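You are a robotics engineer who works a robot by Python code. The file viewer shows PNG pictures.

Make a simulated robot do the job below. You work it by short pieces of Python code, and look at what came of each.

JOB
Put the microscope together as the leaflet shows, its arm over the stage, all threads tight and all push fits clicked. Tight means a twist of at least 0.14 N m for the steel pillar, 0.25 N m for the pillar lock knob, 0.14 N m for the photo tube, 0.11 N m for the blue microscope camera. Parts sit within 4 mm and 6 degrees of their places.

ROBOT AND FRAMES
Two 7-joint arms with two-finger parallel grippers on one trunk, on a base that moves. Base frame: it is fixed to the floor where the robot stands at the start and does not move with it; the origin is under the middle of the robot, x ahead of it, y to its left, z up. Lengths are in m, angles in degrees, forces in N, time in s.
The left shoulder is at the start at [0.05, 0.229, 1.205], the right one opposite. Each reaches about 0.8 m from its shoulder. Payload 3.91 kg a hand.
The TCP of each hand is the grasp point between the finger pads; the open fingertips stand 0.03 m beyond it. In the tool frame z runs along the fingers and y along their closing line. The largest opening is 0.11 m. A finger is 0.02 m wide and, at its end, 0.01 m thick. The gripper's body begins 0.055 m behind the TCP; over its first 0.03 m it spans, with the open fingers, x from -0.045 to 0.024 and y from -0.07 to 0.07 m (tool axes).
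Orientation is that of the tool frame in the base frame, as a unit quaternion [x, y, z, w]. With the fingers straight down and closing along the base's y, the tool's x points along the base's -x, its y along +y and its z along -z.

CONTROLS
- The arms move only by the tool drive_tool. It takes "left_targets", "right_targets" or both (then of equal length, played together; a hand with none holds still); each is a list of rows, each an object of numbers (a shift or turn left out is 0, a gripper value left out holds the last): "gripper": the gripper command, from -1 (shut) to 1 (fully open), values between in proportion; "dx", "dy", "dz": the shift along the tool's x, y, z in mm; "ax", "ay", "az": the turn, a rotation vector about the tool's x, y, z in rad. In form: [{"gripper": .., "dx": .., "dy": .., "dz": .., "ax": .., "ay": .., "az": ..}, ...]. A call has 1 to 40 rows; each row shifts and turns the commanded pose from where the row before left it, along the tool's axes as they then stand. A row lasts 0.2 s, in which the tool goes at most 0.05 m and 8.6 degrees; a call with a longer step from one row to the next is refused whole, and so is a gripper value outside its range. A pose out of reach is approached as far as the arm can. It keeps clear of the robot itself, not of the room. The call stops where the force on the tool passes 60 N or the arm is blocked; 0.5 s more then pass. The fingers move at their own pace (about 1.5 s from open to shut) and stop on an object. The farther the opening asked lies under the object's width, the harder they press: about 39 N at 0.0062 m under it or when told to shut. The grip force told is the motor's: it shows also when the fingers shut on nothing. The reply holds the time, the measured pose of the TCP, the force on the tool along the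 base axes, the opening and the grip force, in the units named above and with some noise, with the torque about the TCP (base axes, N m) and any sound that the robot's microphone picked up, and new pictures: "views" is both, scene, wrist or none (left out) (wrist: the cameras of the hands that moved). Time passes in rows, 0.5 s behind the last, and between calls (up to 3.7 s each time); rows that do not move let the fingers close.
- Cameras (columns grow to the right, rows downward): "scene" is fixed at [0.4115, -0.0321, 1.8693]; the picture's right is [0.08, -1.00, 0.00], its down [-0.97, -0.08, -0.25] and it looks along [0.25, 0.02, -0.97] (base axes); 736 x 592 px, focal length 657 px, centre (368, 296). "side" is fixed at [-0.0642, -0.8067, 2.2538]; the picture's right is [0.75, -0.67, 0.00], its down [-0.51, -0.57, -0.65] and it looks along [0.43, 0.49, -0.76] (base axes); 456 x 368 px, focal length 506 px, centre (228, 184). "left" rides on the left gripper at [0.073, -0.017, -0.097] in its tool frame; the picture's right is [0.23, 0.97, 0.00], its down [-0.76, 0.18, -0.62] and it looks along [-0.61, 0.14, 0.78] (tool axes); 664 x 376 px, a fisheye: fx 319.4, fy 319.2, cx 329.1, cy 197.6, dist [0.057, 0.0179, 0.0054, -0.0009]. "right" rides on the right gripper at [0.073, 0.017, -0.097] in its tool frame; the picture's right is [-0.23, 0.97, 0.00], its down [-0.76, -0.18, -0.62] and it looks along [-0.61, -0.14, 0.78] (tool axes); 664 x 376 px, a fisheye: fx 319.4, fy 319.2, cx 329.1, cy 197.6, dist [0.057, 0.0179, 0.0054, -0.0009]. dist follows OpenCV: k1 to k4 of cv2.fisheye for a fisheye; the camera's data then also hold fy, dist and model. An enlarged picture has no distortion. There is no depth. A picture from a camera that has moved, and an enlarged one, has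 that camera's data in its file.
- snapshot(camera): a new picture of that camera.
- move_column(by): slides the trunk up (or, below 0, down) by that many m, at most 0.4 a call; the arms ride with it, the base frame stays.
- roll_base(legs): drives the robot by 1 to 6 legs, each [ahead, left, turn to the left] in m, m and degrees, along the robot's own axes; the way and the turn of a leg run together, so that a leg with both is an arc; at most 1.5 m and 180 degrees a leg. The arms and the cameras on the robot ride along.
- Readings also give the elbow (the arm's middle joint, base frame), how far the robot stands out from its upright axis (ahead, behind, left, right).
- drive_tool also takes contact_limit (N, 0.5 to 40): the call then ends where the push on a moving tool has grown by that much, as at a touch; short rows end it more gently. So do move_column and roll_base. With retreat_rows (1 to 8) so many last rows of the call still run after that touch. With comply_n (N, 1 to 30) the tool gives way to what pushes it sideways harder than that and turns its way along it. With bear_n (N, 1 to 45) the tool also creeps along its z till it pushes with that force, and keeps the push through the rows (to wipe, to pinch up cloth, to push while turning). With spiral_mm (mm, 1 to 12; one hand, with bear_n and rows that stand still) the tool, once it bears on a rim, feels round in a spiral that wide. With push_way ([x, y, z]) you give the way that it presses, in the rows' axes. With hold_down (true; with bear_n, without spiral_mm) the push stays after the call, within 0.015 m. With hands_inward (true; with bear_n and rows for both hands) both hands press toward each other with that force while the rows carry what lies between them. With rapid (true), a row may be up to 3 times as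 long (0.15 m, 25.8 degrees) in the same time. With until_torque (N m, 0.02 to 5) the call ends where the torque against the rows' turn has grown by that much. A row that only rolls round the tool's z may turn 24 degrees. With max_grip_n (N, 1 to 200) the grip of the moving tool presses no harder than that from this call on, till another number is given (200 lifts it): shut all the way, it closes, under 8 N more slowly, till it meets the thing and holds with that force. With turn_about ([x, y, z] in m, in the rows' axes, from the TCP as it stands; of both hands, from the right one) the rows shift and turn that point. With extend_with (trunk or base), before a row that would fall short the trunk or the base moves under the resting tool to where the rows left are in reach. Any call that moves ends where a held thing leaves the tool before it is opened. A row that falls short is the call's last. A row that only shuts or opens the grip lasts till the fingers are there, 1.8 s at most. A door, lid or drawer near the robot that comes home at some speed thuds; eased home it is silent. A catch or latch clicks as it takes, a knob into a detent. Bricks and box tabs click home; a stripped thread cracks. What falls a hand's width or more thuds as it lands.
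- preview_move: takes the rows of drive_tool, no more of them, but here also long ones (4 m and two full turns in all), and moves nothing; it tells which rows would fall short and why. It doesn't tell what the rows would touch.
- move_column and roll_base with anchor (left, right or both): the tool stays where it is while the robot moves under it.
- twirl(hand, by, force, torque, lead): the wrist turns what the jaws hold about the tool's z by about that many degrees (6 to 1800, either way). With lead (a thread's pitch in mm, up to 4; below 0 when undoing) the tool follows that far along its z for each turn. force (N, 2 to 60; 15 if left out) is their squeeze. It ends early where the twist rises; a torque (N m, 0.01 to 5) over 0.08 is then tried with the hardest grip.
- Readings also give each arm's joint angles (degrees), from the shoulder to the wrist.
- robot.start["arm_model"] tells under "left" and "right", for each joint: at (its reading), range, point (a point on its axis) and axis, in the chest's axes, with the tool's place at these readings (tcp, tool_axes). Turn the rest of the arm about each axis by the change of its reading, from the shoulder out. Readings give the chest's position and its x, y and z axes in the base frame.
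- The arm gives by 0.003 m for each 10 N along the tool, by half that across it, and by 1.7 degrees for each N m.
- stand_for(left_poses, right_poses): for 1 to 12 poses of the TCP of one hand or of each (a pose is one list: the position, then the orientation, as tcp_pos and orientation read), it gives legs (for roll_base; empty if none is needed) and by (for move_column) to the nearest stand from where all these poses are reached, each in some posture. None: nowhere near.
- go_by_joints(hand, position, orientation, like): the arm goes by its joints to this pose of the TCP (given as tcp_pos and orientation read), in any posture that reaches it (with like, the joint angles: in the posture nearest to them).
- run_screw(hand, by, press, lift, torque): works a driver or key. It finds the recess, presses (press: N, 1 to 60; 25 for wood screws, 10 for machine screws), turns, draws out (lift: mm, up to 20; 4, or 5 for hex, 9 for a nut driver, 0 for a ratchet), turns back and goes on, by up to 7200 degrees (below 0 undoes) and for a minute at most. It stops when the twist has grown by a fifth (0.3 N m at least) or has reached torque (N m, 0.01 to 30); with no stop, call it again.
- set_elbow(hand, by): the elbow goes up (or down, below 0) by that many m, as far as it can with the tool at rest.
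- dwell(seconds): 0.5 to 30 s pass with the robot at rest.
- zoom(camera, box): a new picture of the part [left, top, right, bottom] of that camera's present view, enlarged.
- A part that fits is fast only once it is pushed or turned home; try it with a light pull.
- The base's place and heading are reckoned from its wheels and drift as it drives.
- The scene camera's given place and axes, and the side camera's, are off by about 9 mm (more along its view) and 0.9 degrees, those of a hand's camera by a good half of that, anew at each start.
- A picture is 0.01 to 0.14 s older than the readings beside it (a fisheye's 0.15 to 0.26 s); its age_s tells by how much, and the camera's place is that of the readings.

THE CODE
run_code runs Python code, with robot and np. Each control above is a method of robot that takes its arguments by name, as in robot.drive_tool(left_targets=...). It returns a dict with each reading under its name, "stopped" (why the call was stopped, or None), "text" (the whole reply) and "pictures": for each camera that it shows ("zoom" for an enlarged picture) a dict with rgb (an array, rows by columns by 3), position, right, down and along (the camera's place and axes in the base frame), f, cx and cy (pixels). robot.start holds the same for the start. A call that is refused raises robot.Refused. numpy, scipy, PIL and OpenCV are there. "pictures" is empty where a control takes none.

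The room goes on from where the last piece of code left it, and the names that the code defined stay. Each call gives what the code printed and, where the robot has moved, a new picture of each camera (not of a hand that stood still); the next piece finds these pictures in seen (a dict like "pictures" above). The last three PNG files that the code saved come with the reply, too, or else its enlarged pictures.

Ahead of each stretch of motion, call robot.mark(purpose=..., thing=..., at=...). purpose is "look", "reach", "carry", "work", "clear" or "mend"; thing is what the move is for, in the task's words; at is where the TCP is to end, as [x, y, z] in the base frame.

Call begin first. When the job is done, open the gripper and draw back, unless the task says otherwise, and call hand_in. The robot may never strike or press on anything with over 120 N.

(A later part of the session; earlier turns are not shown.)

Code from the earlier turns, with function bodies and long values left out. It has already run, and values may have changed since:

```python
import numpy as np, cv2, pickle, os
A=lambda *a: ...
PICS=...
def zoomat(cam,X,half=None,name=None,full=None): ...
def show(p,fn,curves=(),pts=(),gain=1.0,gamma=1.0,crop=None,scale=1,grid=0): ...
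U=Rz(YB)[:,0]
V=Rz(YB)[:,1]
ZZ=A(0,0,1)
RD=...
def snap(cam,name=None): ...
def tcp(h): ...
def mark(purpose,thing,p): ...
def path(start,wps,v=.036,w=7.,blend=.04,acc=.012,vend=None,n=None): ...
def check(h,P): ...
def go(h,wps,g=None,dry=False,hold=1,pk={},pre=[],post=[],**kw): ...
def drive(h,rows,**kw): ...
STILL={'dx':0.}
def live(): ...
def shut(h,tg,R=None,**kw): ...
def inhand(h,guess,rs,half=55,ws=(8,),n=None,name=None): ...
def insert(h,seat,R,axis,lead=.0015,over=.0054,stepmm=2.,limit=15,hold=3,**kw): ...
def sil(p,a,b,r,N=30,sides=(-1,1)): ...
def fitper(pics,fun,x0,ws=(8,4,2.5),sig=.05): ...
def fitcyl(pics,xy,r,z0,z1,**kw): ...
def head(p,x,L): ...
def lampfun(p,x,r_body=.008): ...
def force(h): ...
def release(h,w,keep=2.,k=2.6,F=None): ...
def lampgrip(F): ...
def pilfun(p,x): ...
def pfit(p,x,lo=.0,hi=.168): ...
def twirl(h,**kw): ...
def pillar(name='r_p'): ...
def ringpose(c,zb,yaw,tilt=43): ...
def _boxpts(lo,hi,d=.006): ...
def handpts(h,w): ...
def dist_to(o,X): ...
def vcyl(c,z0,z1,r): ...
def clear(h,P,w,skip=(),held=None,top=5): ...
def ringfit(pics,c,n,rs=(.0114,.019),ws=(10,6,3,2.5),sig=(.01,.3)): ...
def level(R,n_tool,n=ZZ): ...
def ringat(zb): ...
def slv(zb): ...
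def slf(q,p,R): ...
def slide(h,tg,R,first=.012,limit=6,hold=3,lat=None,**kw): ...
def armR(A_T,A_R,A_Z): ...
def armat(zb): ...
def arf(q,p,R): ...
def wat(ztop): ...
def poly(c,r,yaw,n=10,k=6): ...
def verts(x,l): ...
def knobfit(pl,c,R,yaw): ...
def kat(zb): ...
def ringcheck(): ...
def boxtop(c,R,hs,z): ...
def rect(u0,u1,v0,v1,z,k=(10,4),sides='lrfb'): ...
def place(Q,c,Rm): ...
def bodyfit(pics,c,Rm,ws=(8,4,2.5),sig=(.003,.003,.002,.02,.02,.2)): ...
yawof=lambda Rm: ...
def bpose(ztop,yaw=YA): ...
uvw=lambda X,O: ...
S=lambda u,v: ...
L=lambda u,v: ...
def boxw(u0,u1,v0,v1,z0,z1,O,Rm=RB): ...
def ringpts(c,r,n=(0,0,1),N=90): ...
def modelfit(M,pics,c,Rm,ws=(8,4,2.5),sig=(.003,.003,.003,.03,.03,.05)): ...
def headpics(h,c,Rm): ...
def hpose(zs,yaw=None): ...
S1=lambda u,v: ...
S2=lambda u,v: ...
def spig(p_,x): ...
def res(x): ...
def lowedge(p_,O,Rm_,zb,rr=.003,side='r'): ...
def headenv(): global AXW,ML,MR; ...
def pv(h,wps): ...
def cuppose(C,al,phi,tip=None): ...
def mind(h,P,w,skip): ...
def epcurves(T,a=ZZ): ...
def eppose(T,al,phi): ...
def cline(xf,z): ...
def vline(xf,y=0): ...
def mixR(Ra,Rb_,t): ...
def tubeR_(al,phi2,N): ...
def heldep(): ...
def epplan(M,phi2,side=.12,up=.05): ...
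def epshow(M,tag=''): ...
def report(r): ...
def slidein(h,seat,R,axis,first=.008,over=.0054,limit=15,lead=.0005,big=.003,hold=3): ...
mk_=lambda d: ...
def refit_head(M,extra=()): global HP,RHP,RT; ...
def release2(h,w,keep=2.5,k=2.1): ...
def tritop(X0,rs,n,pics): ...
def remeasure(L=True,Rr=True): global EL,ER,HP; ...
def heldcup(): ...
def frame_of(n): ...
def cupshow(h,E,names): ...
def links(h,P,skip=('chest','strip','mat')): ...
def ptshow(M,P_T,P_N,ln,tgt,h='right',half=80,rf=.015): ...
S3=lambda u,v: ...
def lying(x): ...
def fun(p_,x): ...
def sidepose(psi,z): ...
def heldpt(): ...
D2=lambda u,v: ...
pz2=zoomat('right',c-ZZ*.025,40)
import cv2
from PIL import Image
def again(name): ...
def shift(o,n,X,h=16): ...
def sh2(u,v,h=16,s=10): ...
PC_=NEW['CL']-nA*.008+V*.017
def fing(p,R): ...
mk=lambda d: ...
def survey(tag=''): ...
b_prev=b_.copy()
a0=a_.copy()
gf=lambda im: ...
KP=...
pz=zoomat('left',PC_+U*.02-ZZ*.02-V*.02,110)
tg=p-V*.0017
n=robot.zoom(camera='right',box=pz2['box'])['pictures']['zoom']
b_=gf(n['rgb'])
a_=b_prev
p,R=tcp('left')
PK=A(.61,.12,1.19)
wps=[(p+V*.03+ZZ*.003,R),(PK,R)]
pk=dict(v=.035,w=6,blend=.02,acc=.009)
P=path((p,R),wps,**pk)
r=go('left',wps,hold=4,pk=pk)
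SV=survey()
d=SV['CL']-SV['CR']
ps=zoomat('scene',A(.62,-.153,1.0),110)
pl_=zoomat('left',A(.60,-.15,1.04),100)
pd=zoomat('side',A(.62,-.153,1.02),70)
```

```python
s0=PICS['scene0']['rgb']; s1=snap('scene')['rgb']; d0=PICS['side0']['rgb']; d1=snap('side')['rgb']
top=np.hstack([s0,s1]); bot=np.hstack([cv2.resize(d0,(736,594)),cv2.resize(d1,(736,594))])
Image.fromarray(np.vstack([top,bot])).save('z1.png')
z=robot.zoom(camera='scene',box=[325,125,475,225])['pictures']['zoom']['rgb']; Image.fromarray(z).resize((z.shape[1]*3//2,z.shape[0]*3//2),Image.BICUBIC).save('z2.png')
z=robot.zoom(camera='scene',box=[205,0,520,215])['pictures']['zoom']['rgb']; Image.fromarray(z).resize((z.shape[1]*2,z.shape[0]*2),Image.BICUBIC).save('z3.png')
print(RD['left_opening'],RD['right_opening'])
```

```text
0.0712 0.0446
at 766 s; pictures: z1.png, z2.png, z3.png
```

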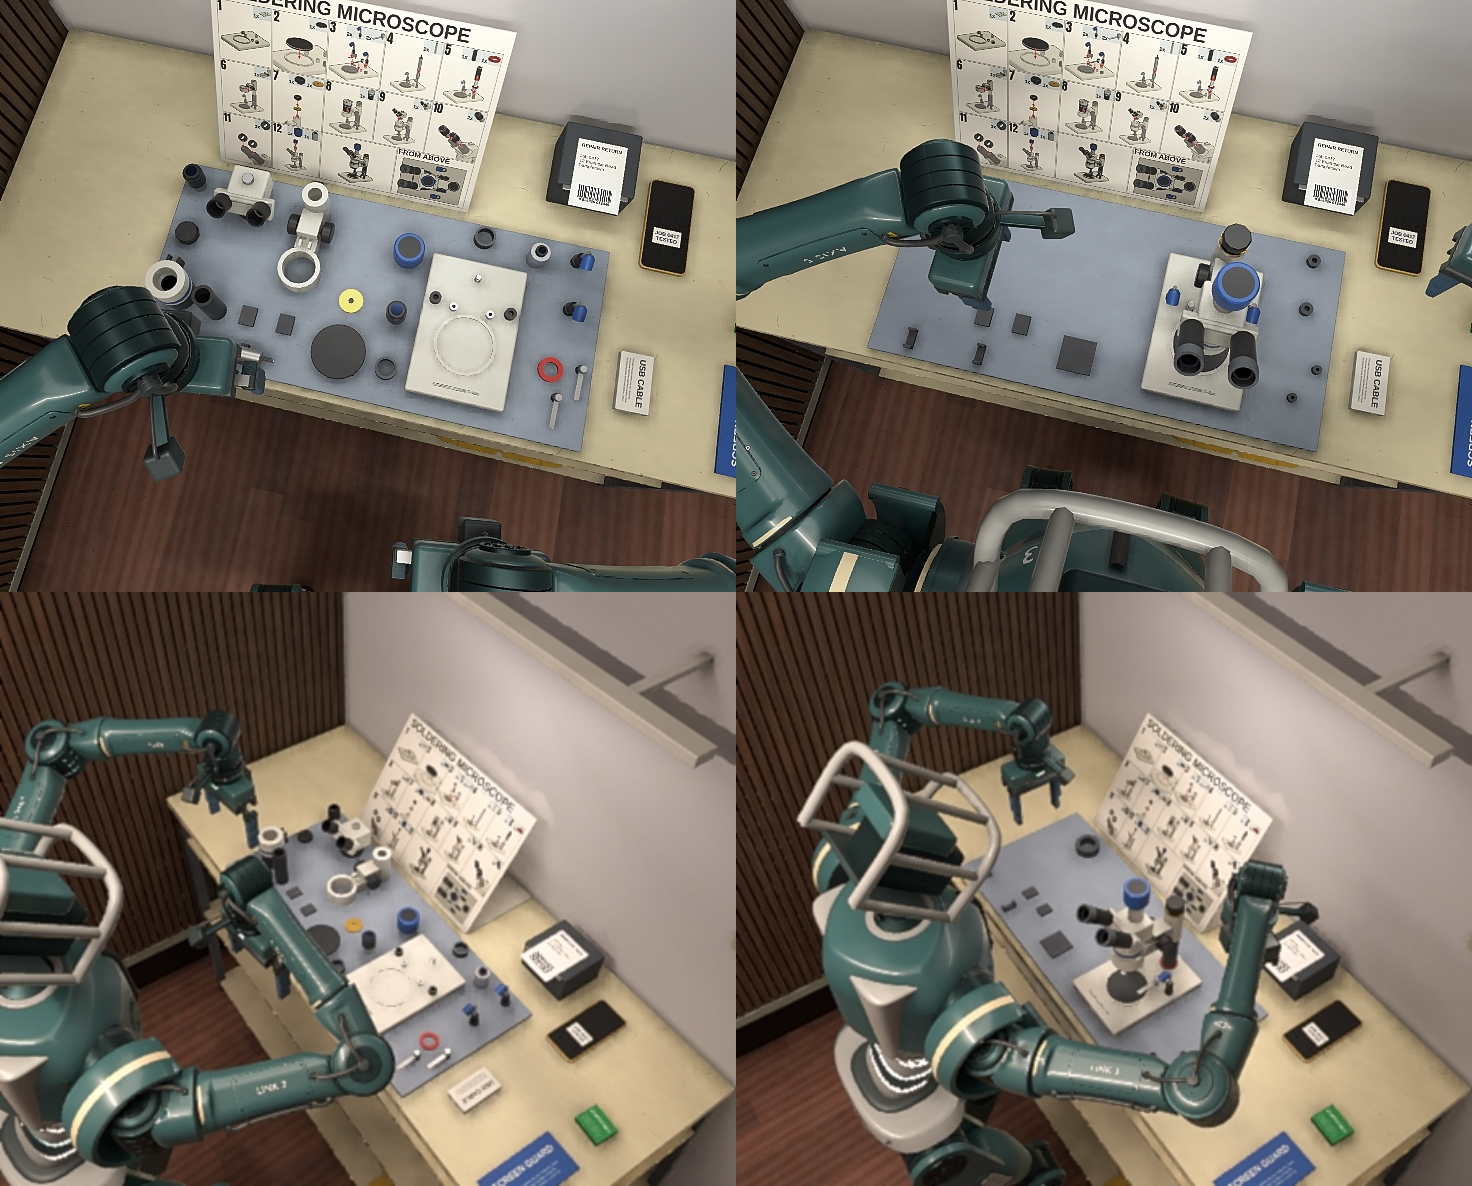

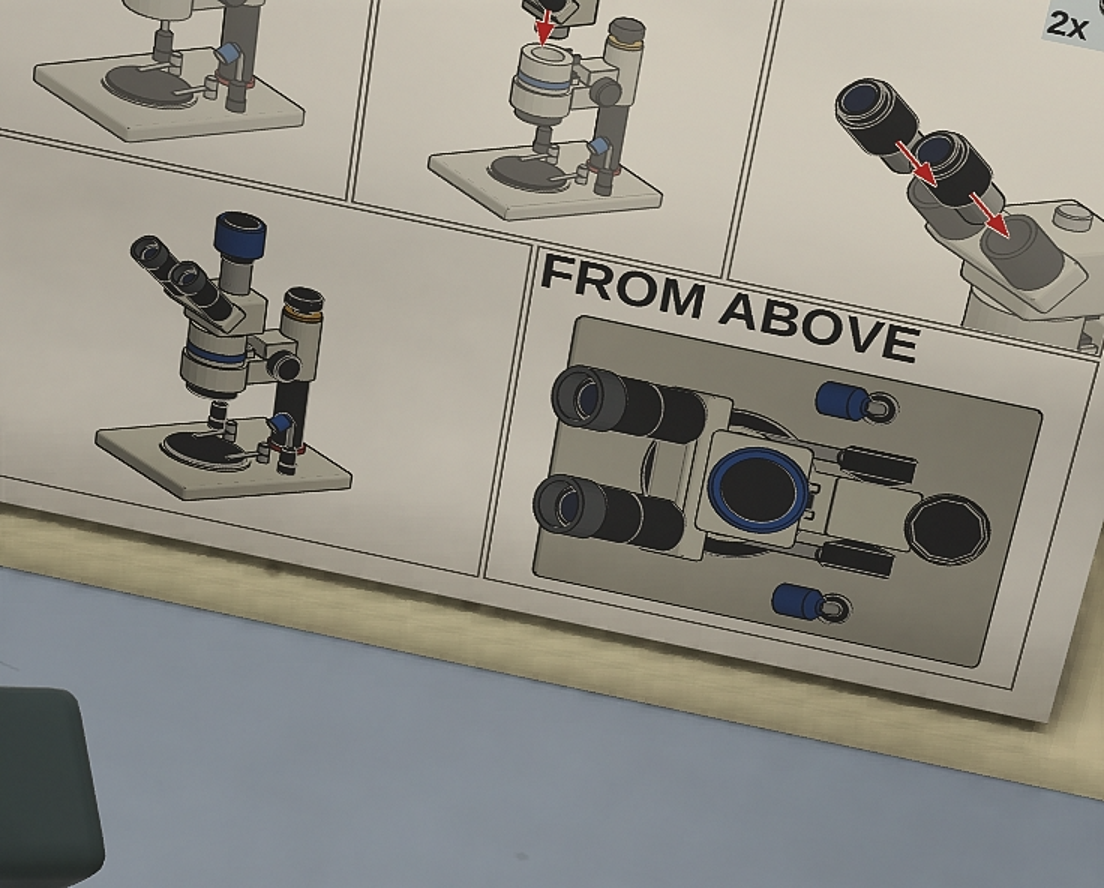

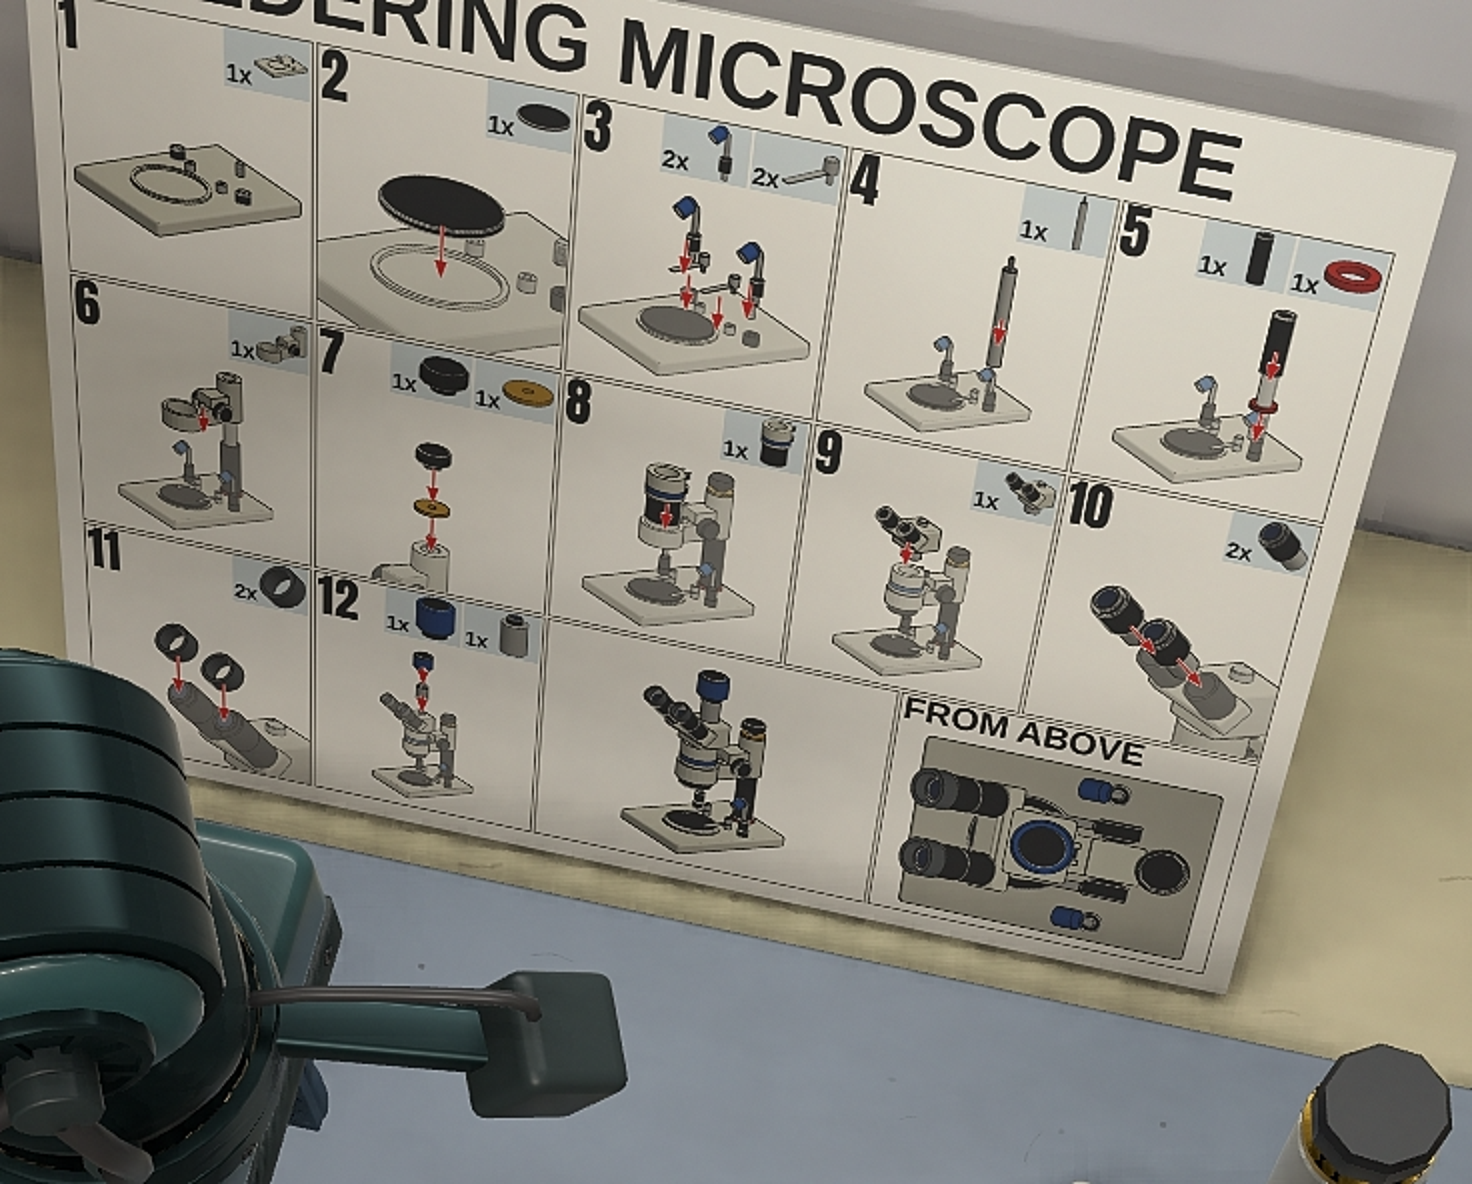

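Request:
hand_in()

```text
Handed in.
```

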